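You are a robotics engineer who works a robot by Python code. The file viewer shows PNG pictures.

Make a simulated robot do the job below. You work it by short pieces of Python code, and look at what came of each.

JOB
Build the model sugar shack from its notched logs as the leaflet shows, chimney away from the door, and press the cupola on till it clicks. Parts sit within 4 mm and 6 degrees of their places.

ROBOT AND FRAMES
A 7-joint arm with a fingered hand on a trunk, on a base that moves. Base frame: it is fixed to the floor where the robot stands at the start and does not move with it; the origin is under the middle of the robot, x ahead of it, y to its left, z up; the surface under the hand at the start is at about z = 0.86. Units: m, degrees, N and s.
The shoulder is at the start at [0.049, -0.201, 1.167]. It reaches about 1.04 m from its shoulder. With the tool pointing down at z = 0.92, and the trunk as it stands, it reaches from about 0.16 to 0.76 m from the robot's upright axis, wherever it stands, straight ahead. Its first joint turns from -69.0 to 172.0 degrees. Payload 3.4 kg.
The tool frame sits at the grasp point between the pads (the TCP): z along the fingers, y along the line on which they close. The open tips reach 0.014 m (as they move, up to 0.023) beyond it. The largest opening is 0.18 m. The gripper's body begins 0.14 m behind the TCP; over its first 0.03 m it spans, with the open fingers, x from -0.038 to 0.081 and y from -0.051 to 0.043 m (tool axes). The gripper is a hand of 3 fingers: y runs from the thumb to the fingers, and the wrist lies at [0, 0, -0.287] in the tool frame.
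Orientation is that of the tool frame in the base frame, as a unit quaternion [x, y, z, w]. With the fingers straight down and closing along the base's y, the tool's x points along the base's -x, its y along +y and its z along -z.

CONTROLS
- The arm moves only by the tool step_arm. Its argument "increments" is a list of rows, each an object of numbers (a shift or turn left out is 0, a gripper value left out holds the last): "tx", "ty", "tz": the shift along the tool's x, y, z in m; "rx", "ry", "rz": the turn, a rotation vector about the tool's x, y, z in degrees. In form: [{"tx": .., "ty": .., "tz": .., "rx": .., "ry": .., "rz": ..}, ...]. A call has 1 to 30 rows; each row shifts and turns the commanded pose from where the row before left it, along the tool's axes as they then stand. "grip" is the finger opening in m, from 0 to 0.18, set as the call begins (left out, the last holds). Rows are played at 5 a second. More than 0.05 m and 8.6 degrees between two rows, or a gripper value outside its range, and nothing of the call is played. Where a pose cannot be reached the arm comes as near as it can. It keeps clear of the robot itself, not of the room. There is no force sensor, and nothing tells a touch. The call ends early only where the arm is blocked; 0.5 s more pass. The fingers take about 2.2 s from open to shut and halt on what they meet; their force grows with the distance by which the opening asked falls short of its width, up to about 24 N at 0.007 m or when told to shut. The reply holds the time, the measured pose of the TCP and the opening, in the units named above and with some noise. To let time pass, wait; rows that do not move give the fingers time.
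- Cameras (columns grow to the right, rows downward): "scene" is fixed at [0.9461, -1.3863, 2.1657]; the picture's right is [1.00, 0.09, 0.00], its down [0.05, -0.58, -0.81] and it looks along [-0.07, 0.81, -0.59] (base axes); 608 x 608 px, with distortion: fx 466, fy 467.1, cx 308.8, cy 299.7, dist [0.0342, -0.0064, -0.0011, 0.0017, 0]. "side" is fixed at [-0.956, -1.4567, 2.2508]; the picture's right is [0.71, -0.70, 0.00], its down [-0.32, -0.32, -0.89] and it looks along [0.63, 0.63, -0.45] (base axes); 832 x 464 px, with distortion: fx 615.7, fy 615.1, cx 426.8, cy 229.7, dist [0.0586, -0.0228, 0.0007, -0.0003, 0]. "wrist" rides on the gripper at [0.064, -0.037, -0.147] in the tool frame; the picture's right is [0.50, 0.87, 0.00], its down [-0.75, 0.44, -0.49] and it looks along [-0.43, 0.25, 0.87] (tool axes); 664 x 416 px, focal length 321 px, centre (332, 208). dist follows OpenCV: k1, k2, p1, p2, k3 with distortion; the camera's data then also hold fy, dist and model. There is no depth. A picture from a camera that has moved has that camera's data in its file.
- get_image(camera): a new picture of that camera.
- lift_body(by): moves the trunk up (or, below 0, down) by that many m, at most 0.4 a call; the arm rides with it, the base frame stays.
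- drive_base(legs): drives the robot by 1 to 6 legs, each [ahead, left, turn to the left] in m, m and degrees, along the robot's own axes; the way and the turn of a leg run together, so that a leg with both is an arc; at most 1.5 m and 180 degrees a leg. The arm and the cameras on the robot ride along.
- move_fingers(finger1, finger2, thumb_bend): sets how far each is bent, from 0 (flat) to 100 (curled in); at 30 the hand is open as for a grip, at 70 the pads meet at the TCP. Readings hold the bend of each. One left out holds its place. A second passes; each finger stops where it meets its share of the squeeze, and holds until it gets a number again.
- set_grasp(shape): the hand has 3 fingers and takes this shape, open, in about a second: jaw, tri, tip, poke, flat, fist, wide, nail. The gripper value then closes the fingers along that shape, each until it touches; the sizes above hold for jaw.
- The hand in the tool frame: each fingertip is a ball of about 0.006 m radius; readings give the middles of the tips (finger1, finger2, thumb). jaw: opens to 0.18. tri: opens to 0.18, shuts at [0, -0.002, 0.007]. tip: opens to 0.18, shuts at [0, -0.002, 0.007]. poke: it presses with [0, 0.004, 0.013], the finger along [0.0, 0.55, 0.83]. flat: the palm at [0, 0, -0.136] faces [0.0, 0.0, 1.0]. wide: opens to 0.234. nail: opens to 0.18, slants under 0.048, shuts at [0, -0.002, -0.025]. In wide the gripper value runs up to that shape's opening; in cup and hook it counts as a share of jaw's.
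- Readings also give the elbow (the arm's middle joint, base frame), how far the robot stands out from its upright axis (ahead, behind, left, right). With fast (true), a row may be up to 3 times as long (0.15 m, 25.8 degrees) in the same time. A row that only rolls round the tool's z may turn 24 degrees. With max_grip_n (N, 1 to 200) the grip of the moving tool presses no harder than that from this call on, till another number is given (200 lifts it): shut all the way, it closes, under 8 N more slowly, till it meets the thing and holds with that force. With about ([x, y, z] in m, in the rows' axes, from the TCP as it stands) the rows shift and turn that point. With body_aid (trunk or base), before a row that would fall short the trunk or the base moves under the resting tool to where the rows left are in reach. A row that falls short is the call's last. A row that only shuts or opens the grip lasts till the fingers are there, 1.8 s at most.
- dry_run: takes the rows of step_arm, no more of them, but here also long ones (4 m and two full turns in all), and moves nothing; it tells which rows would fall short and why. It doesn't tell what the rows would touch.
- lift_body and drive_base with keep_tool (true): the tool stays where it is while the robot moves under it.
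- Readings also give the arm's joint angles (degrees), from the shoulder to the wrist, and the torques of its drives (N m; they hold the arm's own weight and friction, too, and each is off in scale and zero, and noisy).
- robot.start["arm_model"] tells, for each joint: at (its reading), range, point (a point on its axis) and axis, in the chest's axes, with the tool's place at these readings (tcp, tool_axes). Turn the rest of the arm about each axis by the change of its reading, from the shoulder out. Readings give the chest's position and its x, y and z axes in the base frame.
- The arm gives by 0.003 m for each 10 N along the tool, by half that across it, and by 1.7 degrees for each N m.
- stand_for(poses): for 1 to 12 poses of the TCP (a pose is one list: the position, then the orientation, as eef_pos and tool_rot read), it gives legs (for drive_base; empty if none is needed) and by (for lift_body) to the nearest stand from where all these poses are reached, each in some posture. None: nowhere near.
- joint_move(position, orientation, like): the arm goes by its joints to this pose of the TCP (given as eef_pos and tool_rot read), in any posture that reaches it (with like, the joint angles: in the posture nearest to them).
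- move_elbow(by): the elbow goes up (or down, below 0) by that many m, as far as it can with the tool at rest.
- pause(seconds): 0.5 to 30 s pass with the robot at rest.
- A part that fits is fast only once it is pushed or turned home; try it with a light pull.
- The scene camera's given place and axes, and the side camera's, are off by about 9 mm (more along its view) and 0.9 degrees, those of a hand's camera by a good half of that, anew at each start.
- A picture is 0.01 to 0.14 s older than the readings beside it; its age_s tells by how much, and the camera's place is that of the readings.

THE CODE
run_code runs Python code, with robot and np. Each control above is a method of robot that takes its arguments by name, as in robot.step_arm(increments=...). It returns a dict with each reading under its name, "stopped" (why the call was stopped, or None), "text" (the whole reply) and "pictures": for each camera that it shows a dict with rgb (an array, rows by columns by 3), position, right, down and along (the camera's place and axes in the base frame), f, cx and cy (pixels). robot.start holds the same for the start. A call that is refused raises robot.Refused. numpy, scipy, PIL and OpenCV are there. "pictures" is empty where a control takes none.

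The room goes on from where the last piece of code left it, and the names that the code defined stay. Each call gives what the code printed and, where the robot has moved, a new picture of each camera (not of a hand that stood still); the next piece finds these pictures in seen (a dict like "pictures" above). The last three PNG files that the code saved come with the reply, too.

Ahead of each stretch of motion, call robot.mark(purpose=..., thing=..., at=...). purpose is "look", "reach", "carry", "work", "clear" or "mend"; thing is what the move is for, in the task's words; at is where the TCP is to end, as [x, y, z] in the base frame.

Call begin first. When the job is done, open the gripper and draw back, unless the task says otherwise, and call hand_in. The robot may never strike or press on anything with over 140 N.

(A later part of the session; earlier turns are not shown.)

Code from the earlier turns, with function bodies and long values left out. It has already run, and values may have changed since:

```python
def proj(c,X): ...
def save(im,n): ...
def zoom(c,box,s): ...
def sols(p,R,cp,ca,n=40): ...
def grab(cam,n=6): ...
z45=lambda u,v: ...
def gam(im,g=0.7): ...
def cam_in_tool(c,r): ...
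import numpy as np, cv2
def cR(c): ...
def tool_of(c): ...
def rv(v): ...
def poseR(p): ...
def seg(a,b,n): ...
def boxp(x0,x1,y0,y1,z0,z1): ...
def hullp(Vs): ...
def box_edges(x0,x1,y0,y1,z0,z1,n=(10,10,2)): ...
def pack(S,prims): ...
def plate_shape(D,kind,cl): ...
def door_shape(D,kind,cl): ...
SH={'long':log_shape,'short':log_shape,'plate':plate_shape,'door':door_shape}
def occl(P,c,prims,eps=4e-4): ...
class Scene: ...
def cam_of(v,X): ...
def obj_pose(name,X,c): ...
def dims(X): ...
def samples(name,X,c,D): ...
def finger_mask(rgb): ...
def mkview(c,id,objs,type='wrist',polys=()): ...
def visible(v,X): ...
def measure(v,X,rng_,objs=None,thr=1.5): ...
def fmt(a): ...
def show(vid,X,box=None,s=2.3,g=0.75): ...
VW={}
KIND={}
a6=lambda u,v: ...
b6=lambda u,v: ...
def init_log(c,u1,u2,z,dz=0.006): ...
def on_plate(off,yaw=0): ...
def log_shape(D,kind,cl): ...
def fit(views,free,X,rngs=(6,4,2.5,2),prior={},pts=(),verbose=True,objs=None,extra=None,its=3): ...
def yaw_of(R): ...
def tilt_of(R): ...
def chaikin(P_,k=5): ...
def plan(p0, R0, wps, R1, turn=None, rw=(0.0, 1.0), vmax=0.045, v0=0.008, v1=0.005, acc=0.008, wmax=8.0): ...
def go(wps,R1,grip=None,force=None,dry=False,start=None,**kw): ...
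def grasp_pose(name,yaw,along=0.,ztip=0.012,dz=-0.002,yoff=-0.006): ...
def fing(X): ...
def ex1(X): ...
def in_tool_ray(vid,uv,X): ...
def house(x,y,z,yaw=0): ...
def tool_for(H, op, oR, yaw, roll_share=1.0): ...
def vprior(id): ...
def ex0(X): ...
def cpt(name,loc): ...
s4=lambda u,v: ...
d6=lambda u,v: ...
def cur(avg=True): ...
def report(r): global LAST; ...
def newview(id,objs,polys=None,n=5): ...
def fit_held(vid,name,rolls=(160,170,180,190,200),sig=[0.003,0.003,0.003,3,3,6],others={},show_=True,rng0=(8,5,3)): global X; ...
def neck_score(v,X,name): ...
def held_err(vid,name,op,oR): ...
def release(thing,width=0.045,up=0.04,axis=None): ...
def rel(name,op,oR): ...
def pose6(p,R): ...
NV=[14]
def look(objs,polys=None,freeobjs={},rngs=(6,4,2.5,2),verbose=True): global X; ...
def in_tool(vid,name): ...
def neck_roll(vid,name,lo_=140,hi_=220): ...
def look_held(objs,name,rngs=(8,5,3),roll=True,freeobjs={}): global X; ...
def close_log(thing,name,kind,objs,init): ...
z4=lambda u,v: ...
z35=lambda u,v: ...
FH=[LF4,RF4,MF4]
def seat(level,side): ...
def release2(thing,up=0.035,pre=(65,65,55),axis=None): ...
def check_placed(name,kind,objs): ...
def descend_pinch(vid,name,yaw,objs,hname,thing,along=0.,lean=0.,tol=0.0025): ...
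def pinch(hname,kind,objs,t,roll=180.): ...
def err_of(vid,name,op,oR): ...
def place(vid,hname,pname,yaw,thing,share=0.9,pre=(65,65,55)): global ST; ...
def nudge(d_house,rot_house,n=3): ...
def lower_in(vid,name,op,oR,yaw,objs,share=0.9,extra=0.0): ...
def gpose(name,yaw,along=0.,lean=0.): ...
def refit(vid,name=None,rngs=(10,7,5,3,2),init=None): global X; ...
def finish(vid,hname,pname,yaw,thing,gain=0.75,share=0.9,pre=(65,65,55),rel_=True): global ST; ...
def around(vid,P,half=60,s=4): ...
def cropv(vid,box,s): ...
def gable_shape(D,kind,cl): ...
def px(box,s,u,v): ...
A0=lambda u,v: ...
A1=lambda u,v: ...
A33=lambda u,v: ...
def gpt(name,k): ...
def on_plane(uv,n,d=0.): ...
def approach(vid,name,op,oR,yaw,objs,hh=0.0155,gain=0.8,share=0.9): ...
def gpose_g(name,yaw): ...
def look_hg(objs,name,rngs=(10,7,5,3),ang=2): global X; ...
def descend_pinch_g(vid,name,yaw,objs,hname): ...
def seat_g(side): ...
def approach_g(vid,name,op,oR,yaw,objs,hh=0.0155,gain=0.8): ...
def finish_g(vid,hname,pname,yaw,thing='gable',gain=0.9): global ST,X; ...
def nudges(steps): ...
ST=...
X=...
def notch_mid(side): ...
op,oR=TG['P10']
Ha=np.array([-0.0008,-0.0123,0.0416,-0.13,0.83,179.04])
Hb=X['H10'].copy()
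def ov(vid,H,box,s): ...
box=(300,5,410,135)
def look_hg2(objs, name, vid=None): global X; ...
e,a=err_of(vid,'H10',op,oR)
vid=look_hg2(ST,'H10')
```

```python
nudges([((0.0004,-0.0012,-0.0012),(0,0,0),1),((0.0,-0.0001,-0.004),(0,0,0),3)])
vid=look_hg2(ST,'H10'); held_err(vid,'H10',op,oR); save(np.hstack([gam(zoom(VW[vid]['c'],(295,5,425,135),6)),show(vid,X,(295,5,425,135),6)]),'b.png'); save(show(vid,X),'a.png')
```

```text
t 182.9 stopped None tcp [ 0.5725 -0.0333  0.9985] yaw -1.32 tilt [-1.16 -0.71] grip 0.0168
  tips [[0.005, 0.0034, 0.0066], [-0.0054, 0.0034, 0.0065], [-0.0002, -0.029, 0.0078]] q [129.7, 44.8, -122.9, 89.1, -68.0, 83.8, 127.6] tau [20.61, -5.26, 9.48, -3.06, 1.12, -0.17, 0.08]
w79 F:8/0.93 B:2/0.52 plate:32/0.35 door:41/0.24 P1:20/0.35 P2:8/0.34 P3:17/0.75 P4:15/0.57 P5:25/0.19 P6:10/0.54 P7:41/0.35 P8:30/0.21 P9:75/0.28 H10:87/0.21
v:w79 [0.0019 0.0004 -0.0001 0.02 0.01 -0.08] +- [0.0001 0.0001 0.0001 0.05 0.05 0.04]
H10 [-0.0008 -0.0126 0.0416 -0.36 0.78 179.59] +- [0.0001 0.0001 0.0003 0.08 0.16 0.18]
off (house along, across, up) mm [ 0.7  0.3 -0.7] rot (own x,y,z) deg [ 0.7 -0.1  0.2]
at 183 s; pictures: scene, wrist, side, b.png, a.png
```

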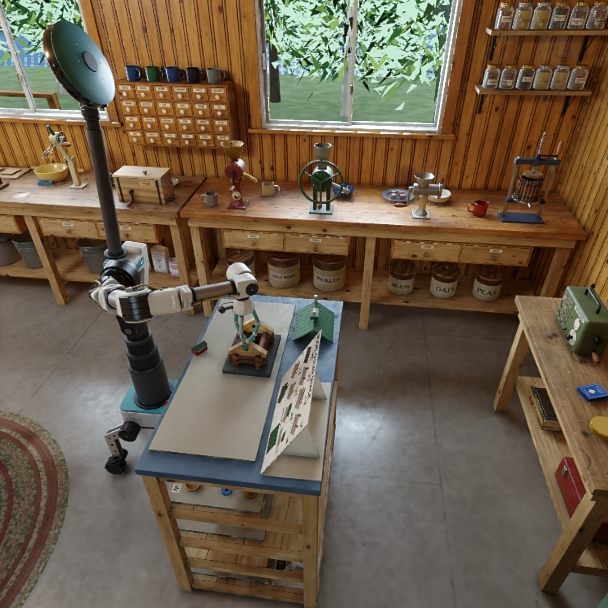

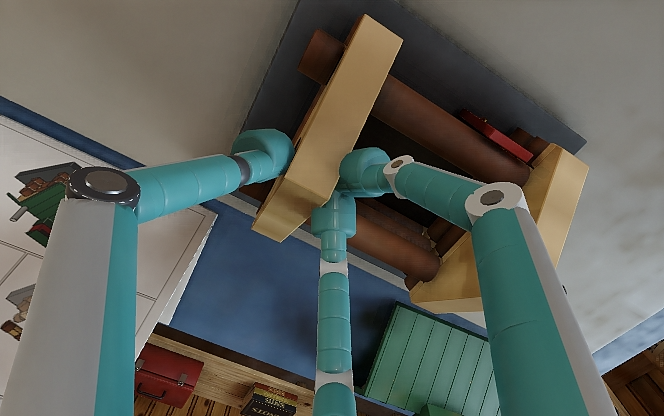

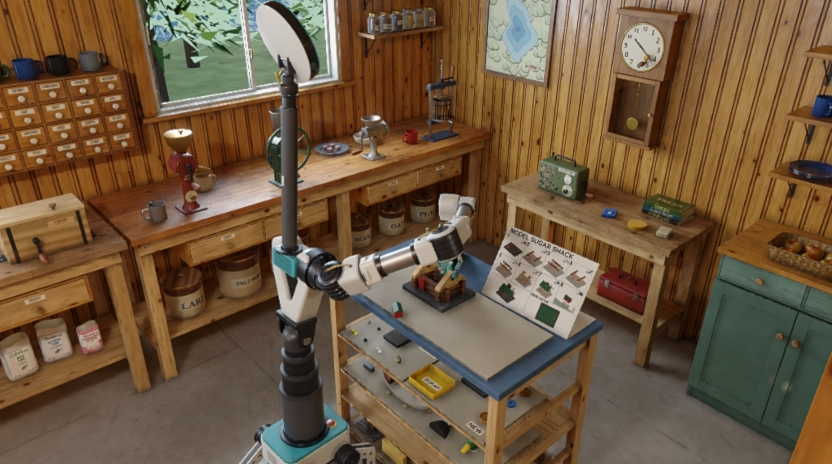

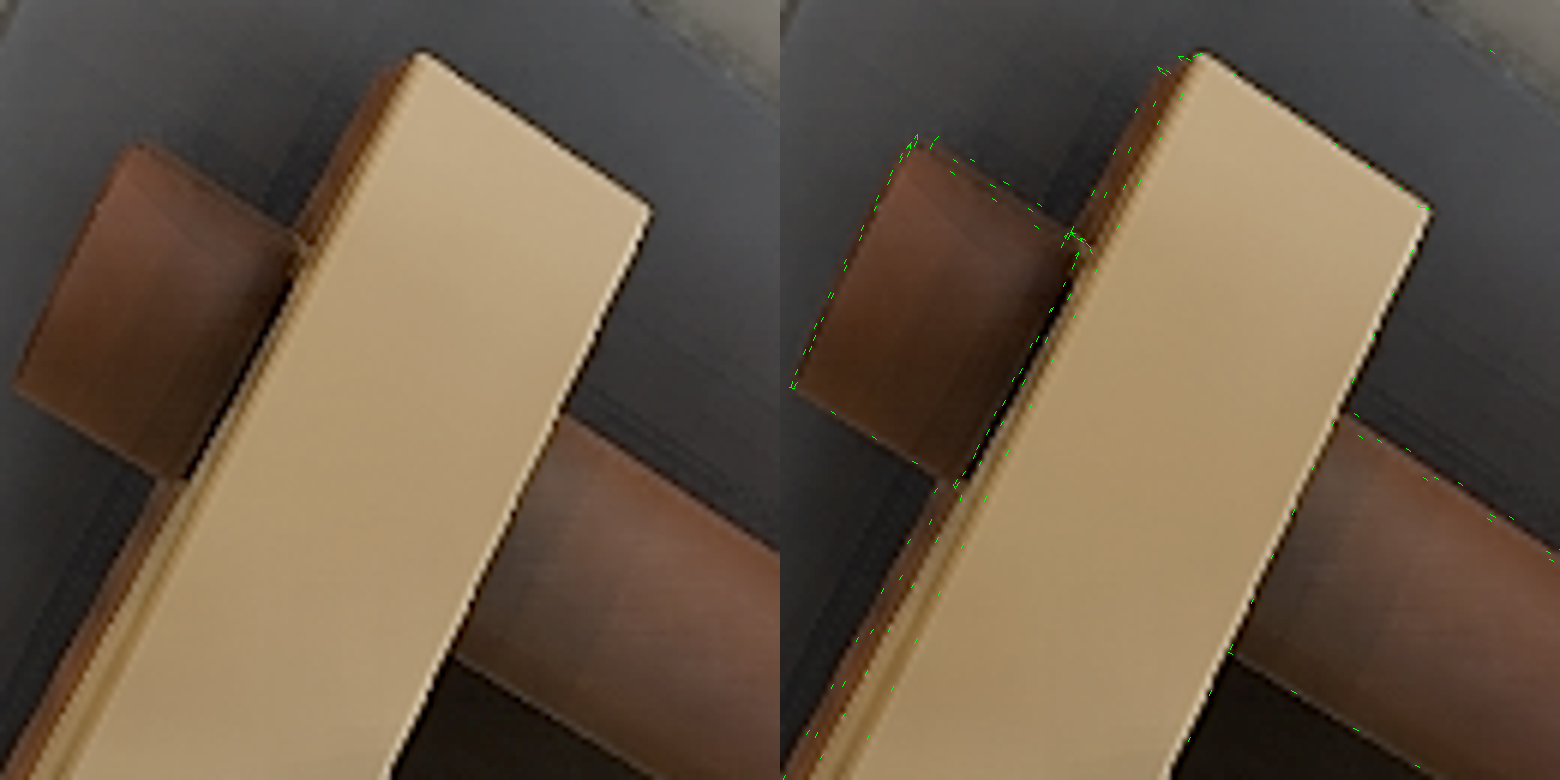

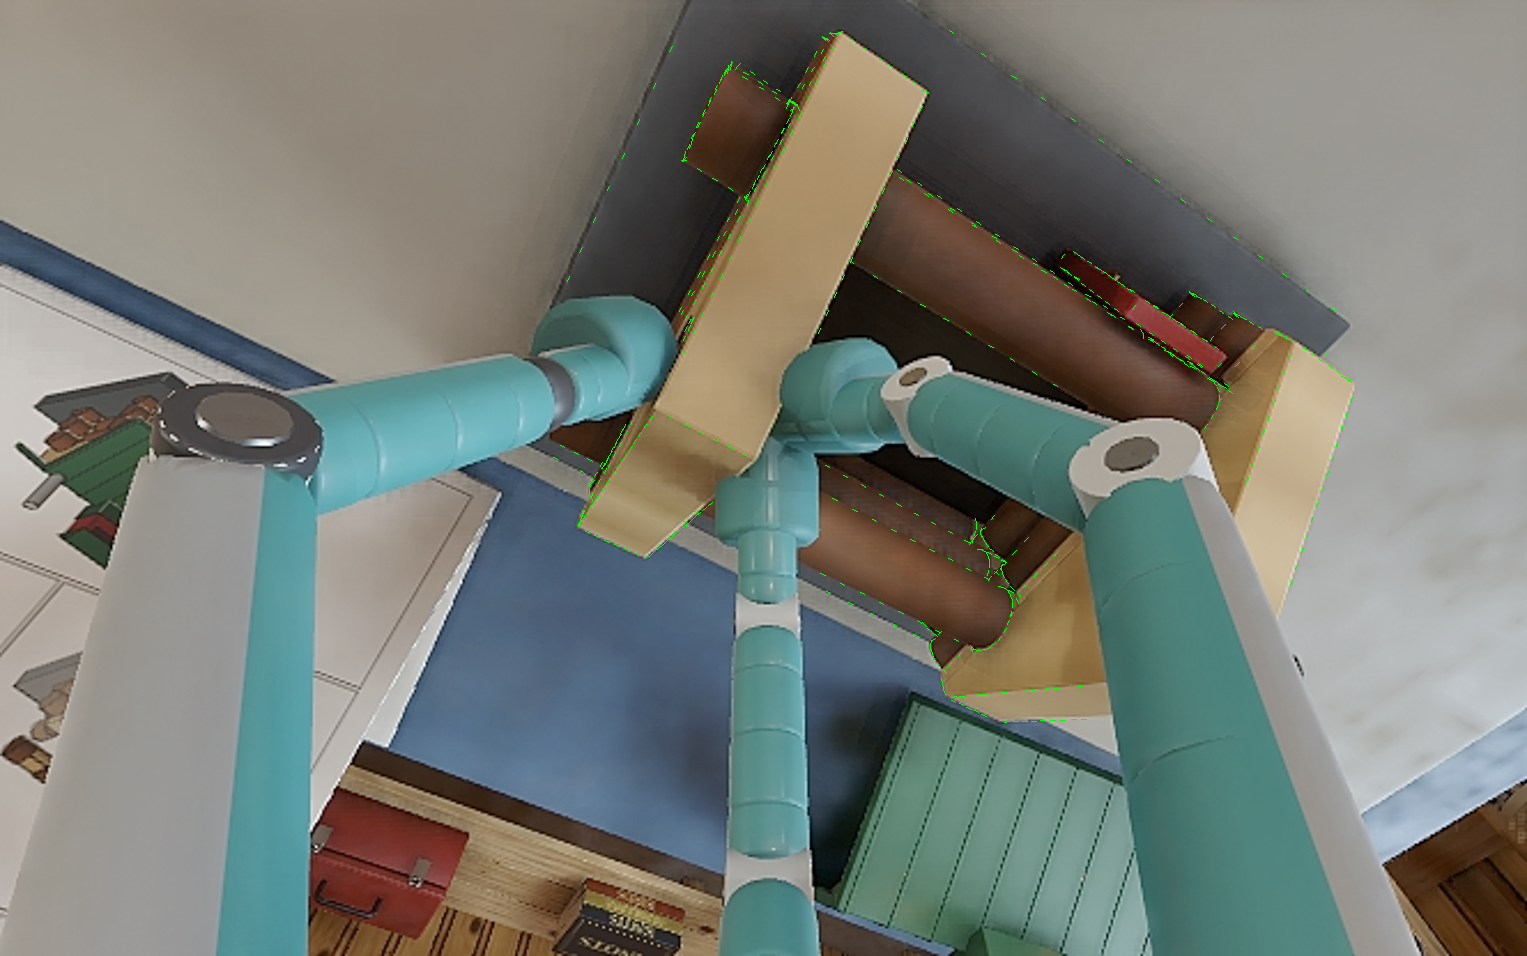

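```python
P=np.array([0.80,0.25,0.95]); L=[]
for v in VW:
    c=cam_of(VW[v],X); u=proj(c,np.array([P]))[0]; H_,W_=VW[v]['mask'].shape
    if 0<u[0]<W_ and 0<u[1]<H_+15 and (P-c['position'])@c['along']>0: L.append((v,np.round(u).astype(int).tolist(),bool(VW[v]['mask'][min(H_-1,int(u[1])),int(u[0])])))
print(L)
sc=grab('scene',12); sd=grab('side',12)
save(np.hstack([gam(zoom(sc,(285,285,345,350),12)),gam(zoom(VW['d1']['c'],(405,220,470,285),12))]),'a.png')
```

```text
[('w1', [417, 429], True), ('s1', [312, 311], False), ('d1', [438, 240], False), ('w75', [450, 415], False), ('w76', [455, 422], False), ('w77', [456, 425], False), ('w78', [455, 427], False)]
at 183 s; pictures: a.png
```

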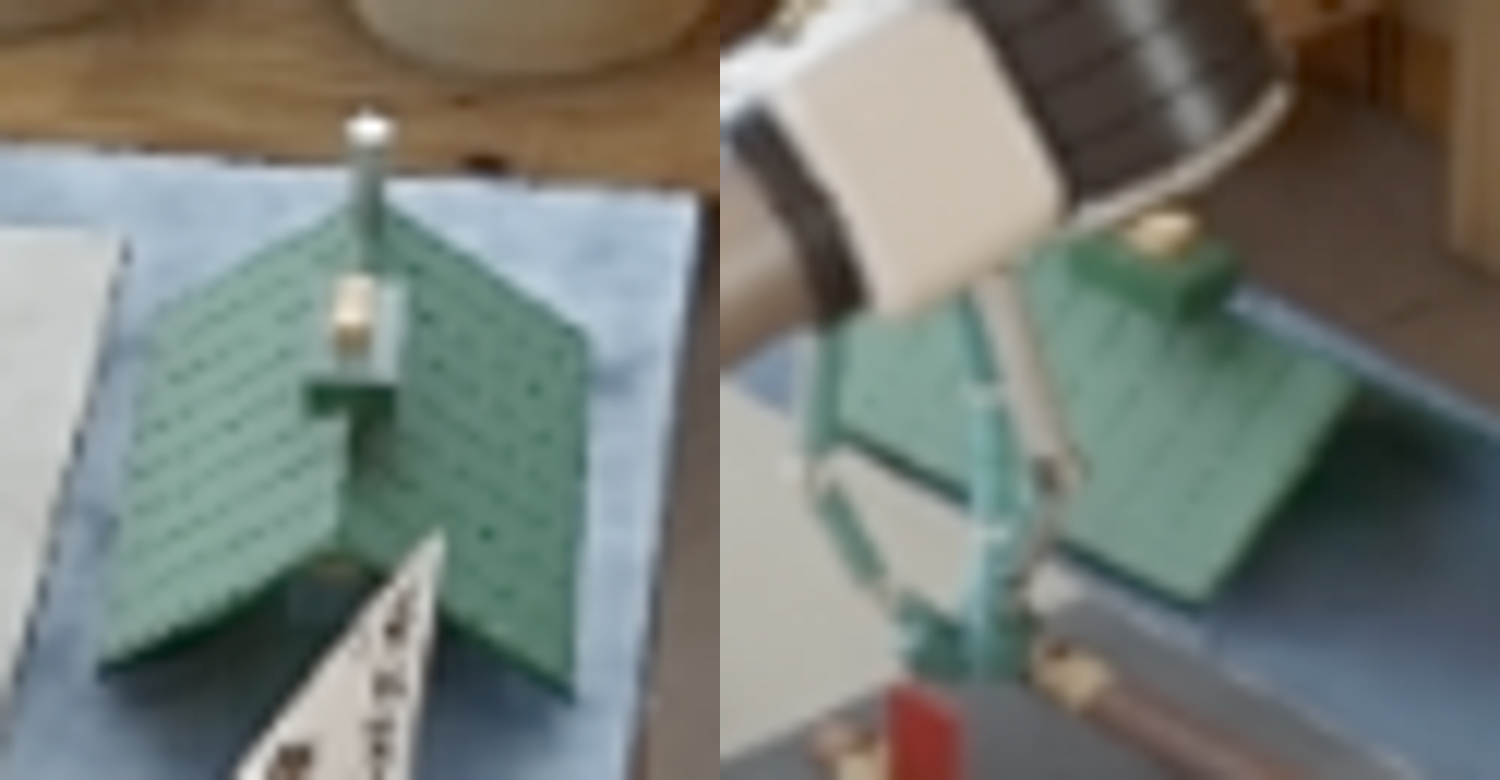

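```python
save(np.hstack([cropv('w75',(340,276,520,416),4.2),cropv('w1',(290,276,470,416),4.2)]),'a.png')
vs=['w7','w11','w13','w19','w21','w25','w28','w62']
ims=[cv2.resize(cropv(v,(0,0,664,416),1),(500,313)) for v in vs]+[np.zeros((313,500,3),np.uint8)]
save(np.vstack([np.hstack(ims[i:i+3]) for i in (0,3,6)]),'b.png')
for v in ['w36','w37','w42']: pass
save(np.hstack([gam(zoom(VW['s1']['c'],(285,285,345,350),12)),gam(zoom(seen['side'],(405,220,470,285),12))]),'c.png')
```

```text
at 183 s; pictures: a.png, b.png, c.png
```

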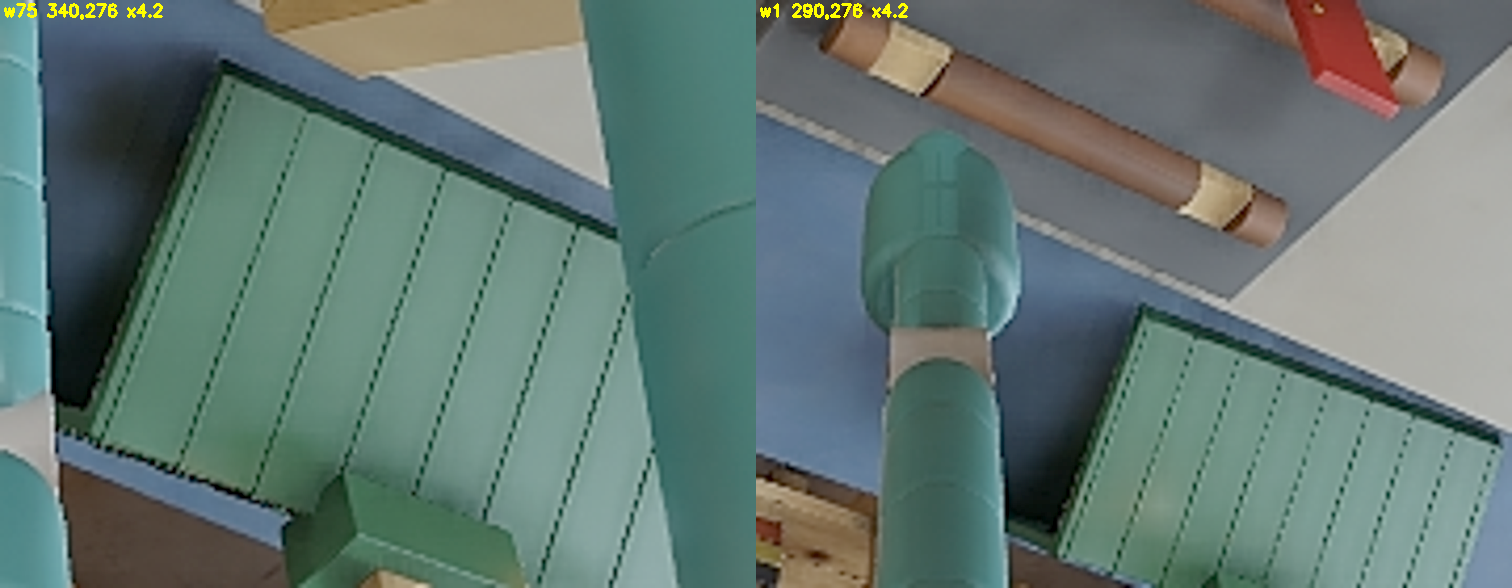

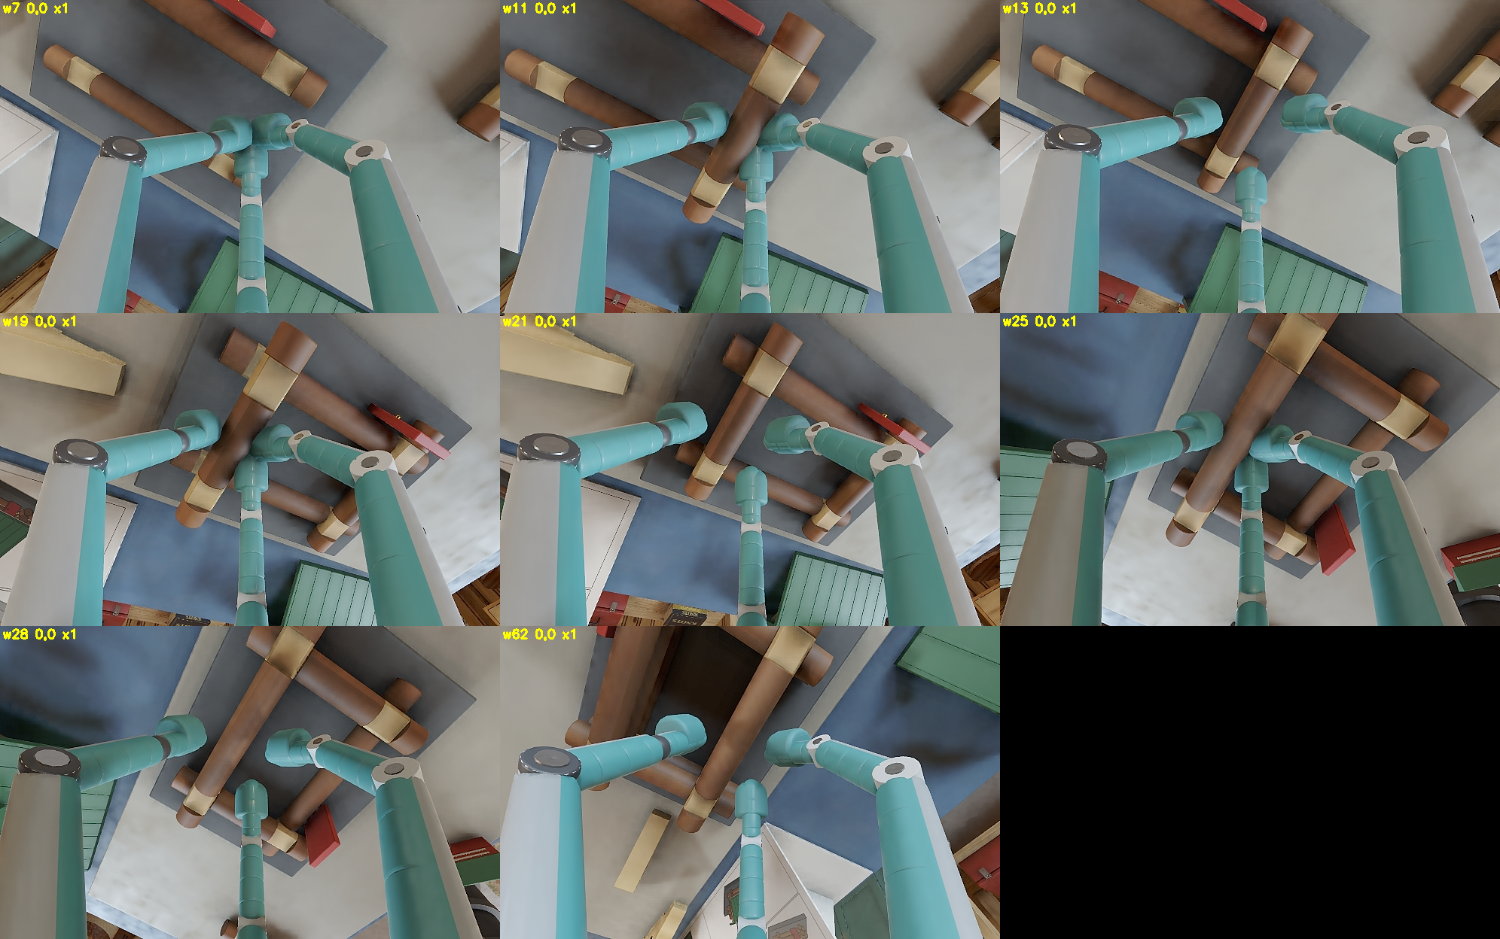

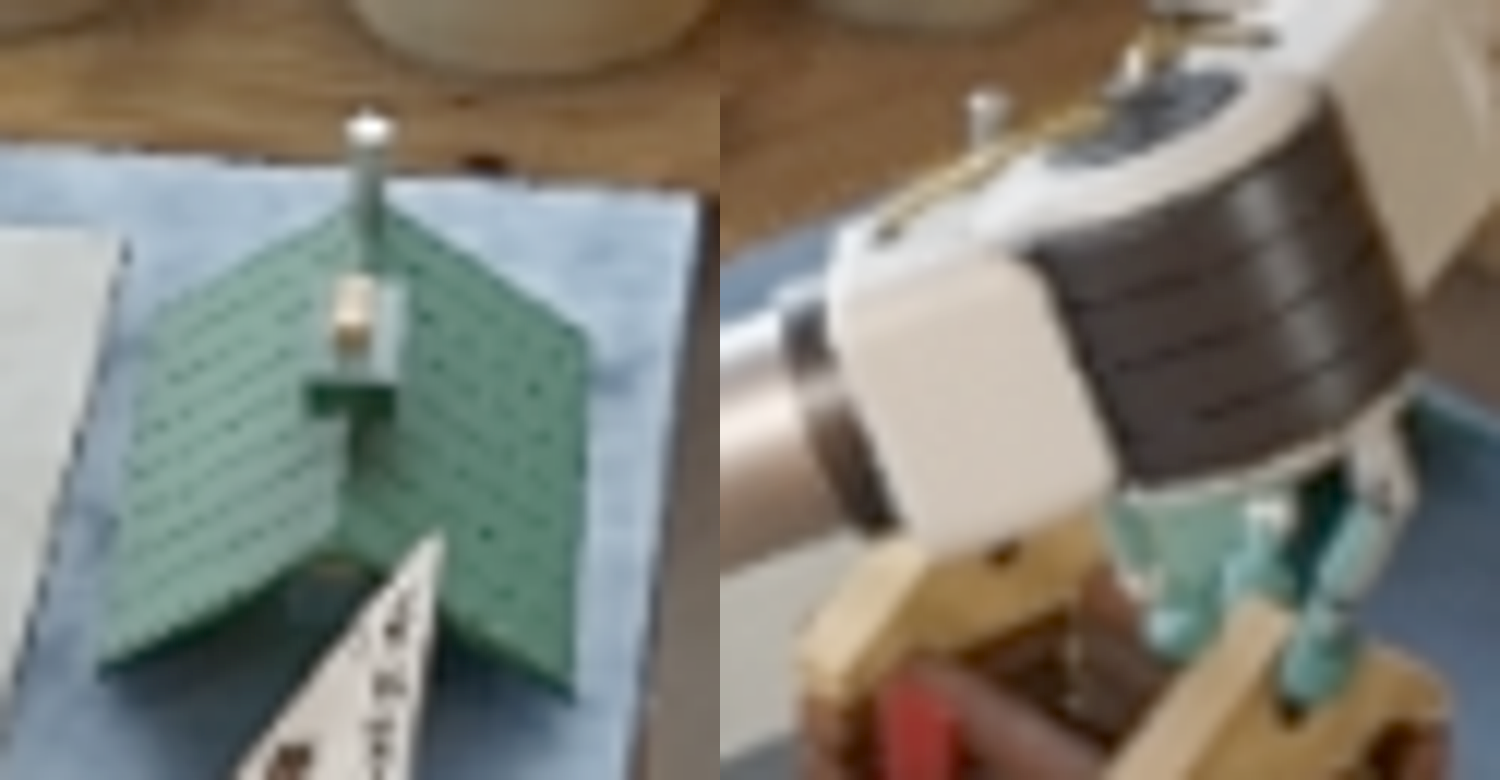

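```python
release2('gable',up=0.06,pre=(64,64,51),axis=[0,0,1]); vid=check_placed('P10','gable',ST); ST=ST+['P10']; save(show(vid,X),'b.png')
save(cropv(vid,(340,266,560,416),6),'a.png')
```

```text
t 185.5 stopped None tcp [ 0.5724 -0.0345  1.0581] yaw -1.39 tilt [-1.2  -0.68] grip 0.0463
  tips [[0.0171, 0.0102, 0.0078], [-0.0166, 0.0099, 0.0072], [0.0004, -0.049, 0.0075]] q [133.3, 43.9, -120.4, 85.6, -65.4, 90.1, 125.8] tau [20.64, -5.22, 9.6, -3.2, 1.09, -0.03, 0.09]
w80 F:3/0.49 B:7/0.99 plate:38/0.27 door:41/0.20 P1:17/0.13 P2:6/0.44 P3:32/0.56 P4:16/0.31 P5:22/0.16 P6:6/0.31 P7:43/0.23 P8:60/0.19 P9:87/0.42 P10:82/0.12
v:w80 [0.0021 -0.0004 0.0009 0.02 0.01 -0.02] +- [0.0001 0.0001 0.0002 0.06 0.05 0.04]
P10 [0.5751 -0.0482 0.9582 178.67 -0.03 0.28] +- [0.0002 0.0002 0.0005 0.11 0.21 0.24]
P10 off mm [-0.   0.1 -0.3] rot deg [ 0.3 -0.  -0.1]
at 185 s; pictures: scene, wrist, side, b.png, a.png
```

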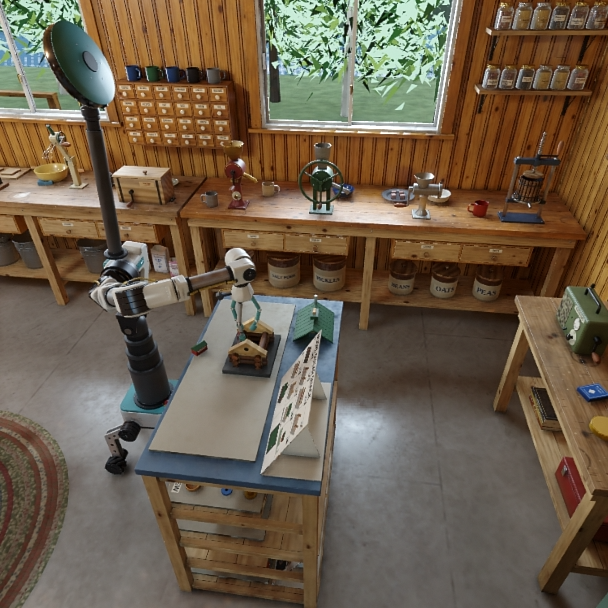

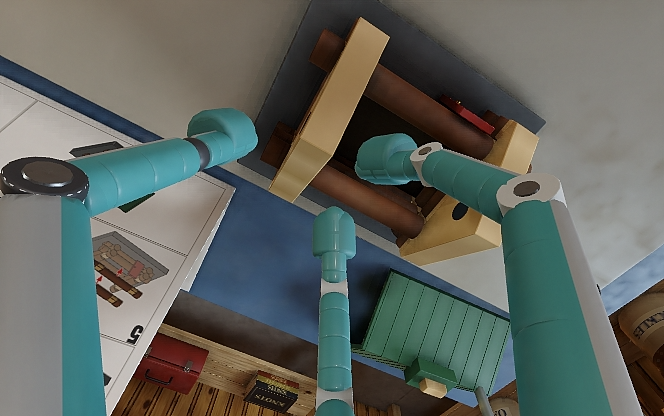

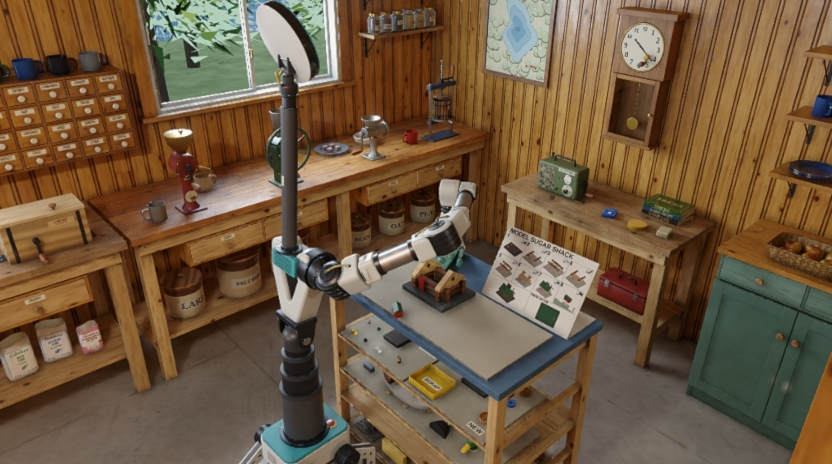

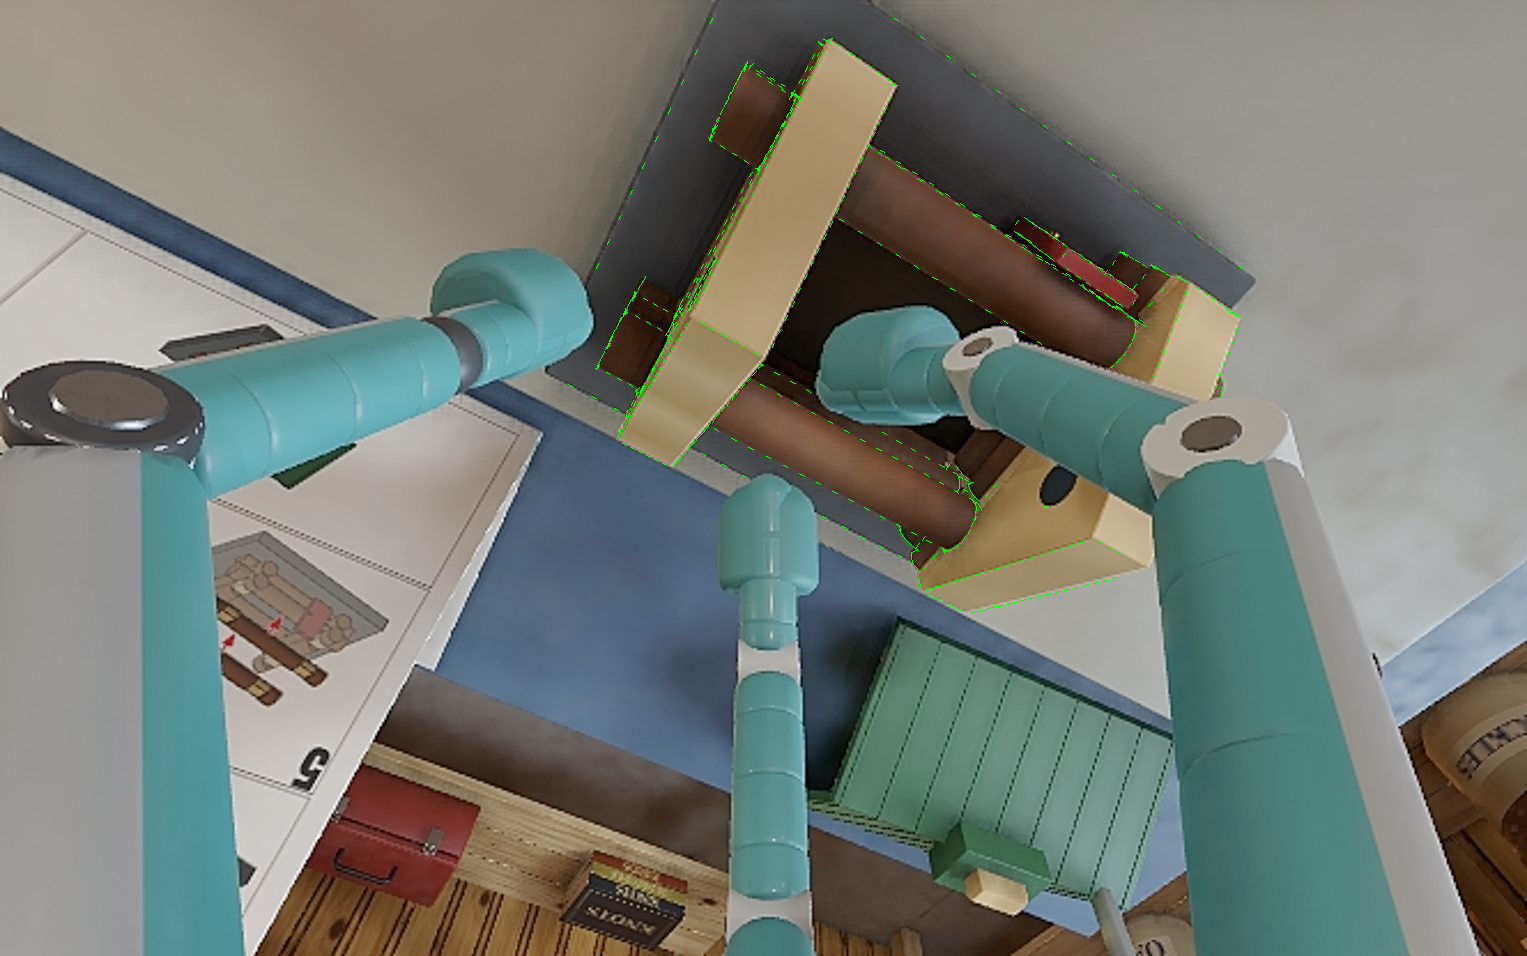

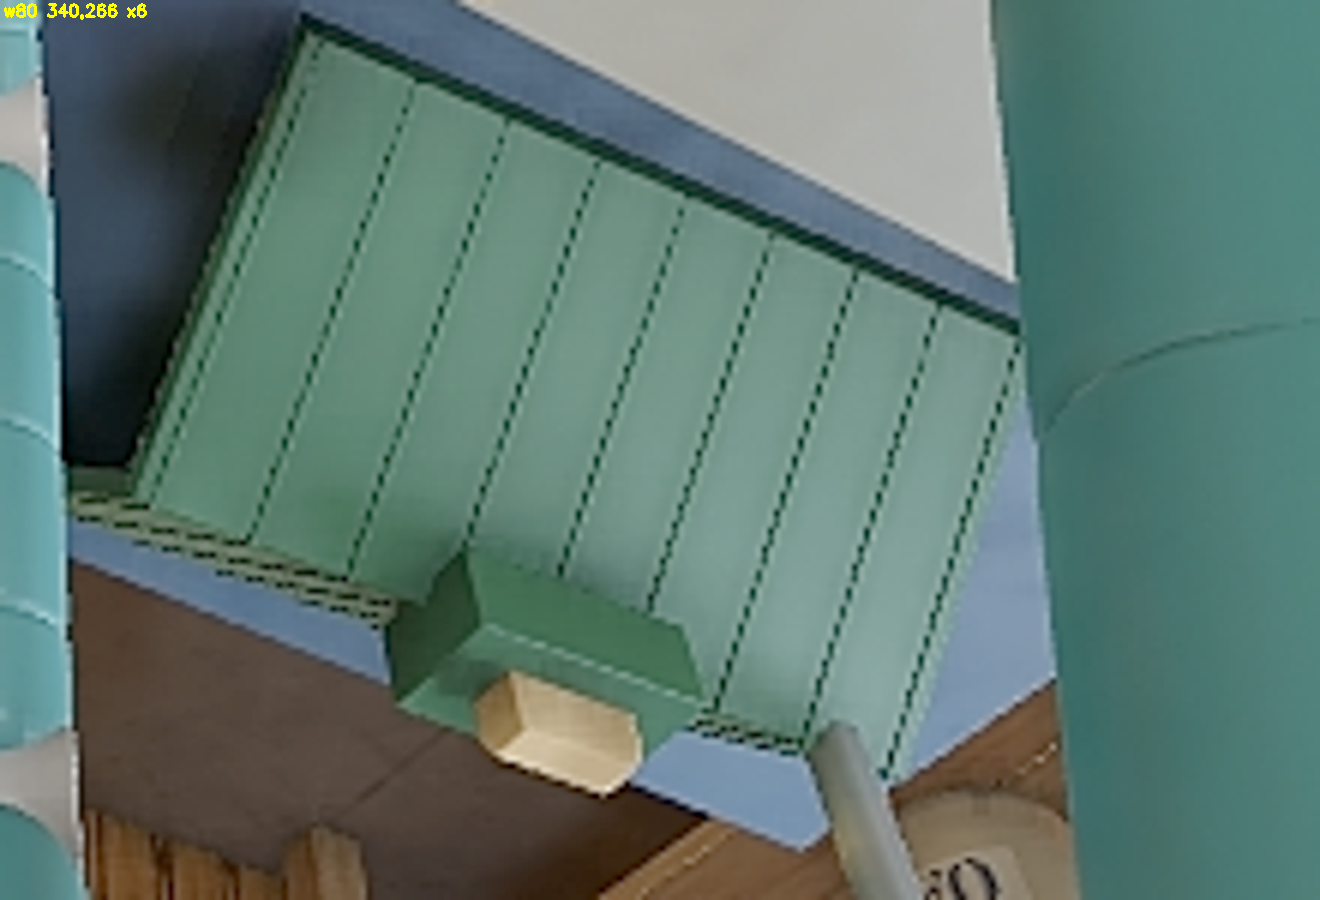

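```python
def roof_shape(D,kind,cl):
    l,w,k,t=D['rl'],D['rw'],D['rk'],D['rt']; cs=1/np.hypot(1,k); sn=k*cs
    bl,bw,bh,pl,pw,ph,cx,cr,ch=[D[n] for n in ('bl','bw','bh','pgl','pgw','pgh','cx','cr','ch')]
    S=[seg((-l,0,0),(-bl,0,0),14),seg((bl,0,0),(l,0,0),14)]; pr=[]
    for s in (1,-1):
        a=(s*w,-k*w); b=(s*(w-t*sn),-k*w-t*cs); c=(0,-t/cs)
        S+=[seg((-l,*a),(l,*a),40),seg((-l,*b),(l,*b),40)]
        for x in (-l,l): S+=[seg((x,0,0),(x,*a),24),seg((x,*c),(x,*b),24)]
        pr.append(hullp(np.array([(x,*q) for x in (-l,l) for q in ((0,0),a,b,c)])))
        S+=[seg((-bl,s*bw,bh),(bl,s*bw,bh),14),seg((s*bl,-bw,bh),(s*bl,bw,bh),8),seg((-bl,s*bw,-k*bw),(bl,s*bw,-k*bw),14)]
        S+=[seg((-pl,s*pw,bh+ph),(pl,s*pw,bh+ph),8),seg((s*pl,-pw,bh+ph),(s*pl,pw,bh+ph),4),seg((-pl,s*pw,bh),(pl,s*pw,bh),8),seg((s*pl,-pw,bh),(s*pl,pw,bh),4)]
        for s2 in (1,-1): S+=[seg((s2*bl,s*bw,-k*bw),(s2*bl,s*bw,bh),5),seg((s2*bl,0,0),(s2*bl,s*bw,-k*bw),4),seg((s2*pl,s*pw,bh),(s2*pl,s*pw,bh+ph),3)]
    d=cl[:2]-[cx,0]; a0=np.arctan2(d[1],d[0]); da=np.arccos(min(0.999,cr/np.linalg.norm(d)))
    for a in (a0-da,a0+da): S.append(seg((cx+cr*np.cos(a),cr*np.sin(a),0),(cx+cr*np.cos(a),cr*np.sin(a),ch-0.005),10))
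    th=np.linspace(0,2*np.pi,16,endpoint=False); cc=D['cc']
    S.append((np.c_[cx+cc*np.cos(th),cc*np.sin(th),0*th+ch],np.c_[-np.sin(th),np.cos(th),0*th]))
    t8=np.linspace(0,2*np.pi,10,endpoint=False)
    pr+=[boxp(-bl,bl,-bw,bw,-k*bw,bh),boxp(-pl,pl,-pw,pw,bh-1e-3,bh+ph),hullp(np.array([(cx+0.97*cr*np.cos(a),0.97*cr*np.sin(a),z) for a in t8 for z in (-0.004,ch)])),hullp(np.array([(cx+0.97*cc*np.cos(a),0.97*cc*np.sin(a),z) for a in t8 for z in (ch-0.002,ch)]))]
    return pack(S,pr)
SH['roof']=roof_shape; KIND['RF']='roof'
for k,v in dict(rl=0.1,rw=0.088,rk=0.737,rt=0.004,bl=0.028,bw=0.016,bh=0.012,pgl=0.015,pgw=0.006,pgh=0.013,cx=0.083,cr=0.006,ch=0.06,cc=0.008).items(): X['d:'+k]=np.array([v])
X['RF']=np.array([0.80,0.25,0.935,90,0,0])
def rpt(expr,name='RF'):
    def f(X,c):
        p,R=obj_pose(name,X,c); return p+R@np.array(eval(expr,{},dims(X)),float)
    return f
B80=lambda u,v:px((340,266),6,u,v); BS=lambda u,v:px((285,285),12,u,v); BD=lambda u,v:px((405,220),12,u-720,v); B1=lambda u,v:px((290,276),4.2,u-756,v)
RP=[('w80',B80(306,34),'-rl,rw,-rk*rw'),('w80',B80(135,500),'-rl,0,0'),('w80',B80(893,785),'rl,0,0'),('w80',B80(484,622),'-bl,bw,bh'),('w80',B80(706,703),'bl,bw,bh'),('w80',B80(395,705),'-bl,-bw,bh'),('w80',B80(468,547),'-bl,bw,-rk*bw'),('w80',B80(685,626),'bl,bw,-rk*bw'),
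('w80',B80(513,670),'-pgl,pgw,bh'),('w80',B80(523,732),'-pgl,pgw,bh+pgh'),('w80',B80(636,714),'pgl,pgw,bh'),('w80',B80(643,765),'pgl,pgw,bh+pgh'),('w80',B80(497,757),'-pgl,-pgw,bh+pgh'),('w80',B80(605,797),'pgl,-pgw,bh+pgh'),('w80',B80(835,762),'cx,0,0'),
('s1',BS(100,662),'-rl,rw,-rk*rw'),('s1',BS(575,686),'-rl,-rw,-rk*rw'),('s1',BS(155,320),'rl,rw,-rk*rw'),('s1',BS(590,330),'rl,-rw,-rk*rw'),('s1',BS(337,535),'-rl,0,0'),('s1',BS(372,128),'cx,0,ch'),('s1',BS(310,382),'-bl,bw,bh'),('s1',BS(397,386),'-bl,-bw,bh'),('s1',BS(408,287),'bl,-bw,bh'),
('d1',BD(1205,595),'-rl,rw,-rk*rw'),('d1',BD(1362,378),'-rl,0,0'),('d1',BD(1185,282),'-bl,bw,bh'),('d1',BD(1235,252),'-bl,-bw,bh'),('d1',BD(1068,240),'bl,bw,bh'),('d1',BD(987,100),'cx,0,ch'),
('w1',B1(1146,316),'-rl,rw,-rk*rw'),('w1',B1(1502,446),'rl,rw,-rk*rw'),('w1',B1(1056,554),'-rl,0,0')]
pts=[(v,rpt(e),uv,0.6) for v,uv,e in RP]
RD={'d:rl':0.01,'d:rw':0.01,'d:rk':0.01,'d:bl':0.005,'d:bw':0.005,'d:bh':0.01,'d:pgl':0.005,'d:pgw':0.003,'d:pgh':0.005,'d:cx':0.01,'d:ch':0.02}
X=fit([],dict(RD,RF=[0.02,0.02,0.02,10,0,0]),X,rngs=(0,0),pts=pts)
RV=['w1','w7','w11','w12','w13','w19','w20','w21','w25','w26','w27','w28','w33','w34','w35','w53','w54','w55','w59','w60','w61','w62','w75','w76','w77','w78','w79','w80','s1','d1']
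for v in RV: VW[v]['objs']=list(dict.fromkeys(VW[v]['objs']+['RF']))
save(show('w80',X,(340,266,560,416),6),'a.png'); save(np.hstack([show('s1',X,(285,285,345,350),12),show('d1',X,(405,220,470,285),12)]),'b.png')
```

```text
pts [1.5, 0.6, 0.5, 1.2, 2.3, 0.7, -0.6, 0.9, -0.1, 1.2, 1.3, -0.9, -1.5, -2.1, -1.7, -1.7, -0.0, -0.1, 0.6, -0.8, -1.4, -0.5, 0.2, 0.6, -0.7, -0.1, 0.7, 0.1, 0.2, 0.2, -0.3, 0.6, 0.4, 0.6, -0.3, -0.2, 0.6, 0.7, 0.1, 0.6, 0.1, 0.2, 0.1, 0.1, -0.3, 0.1, -0.4, 0.1, -0.6, 0.7, 0.1, -0.6, 0.2, 0.4, 0.5, 0.8, 0.4, -0.6, 1.0, -0.2, -0.6, 0.4, 0.1, 0.7, 0.2, 0.7]
d:rl [0.1052] +- [0.0005]
d:rw [0.0866] +- [0.0006]
d:rk [0.7364] +- [0.0082]
d:bl [0.0299] +- [0.0004]
d:bw [0.0148] +- [0.0004]
d:bh [0.0116] +- [0.0005]
d:pgl [0.0153] +- [0.0004]
d:pgw [0.0061] +- [0.0004]
d:pgh [0.0129] +- [0.0005]
d:cx [0.0841] +- [0.0011]
d:ch [0.0443] +- [0.0023]
RF [0.8124 0.2422 0.9355 91.42 0.00 0.00] +- [0.0008 0.0008 0.0008 0.22 0.00 0.00]
at 185 s; pictures: a.png, b.png
```

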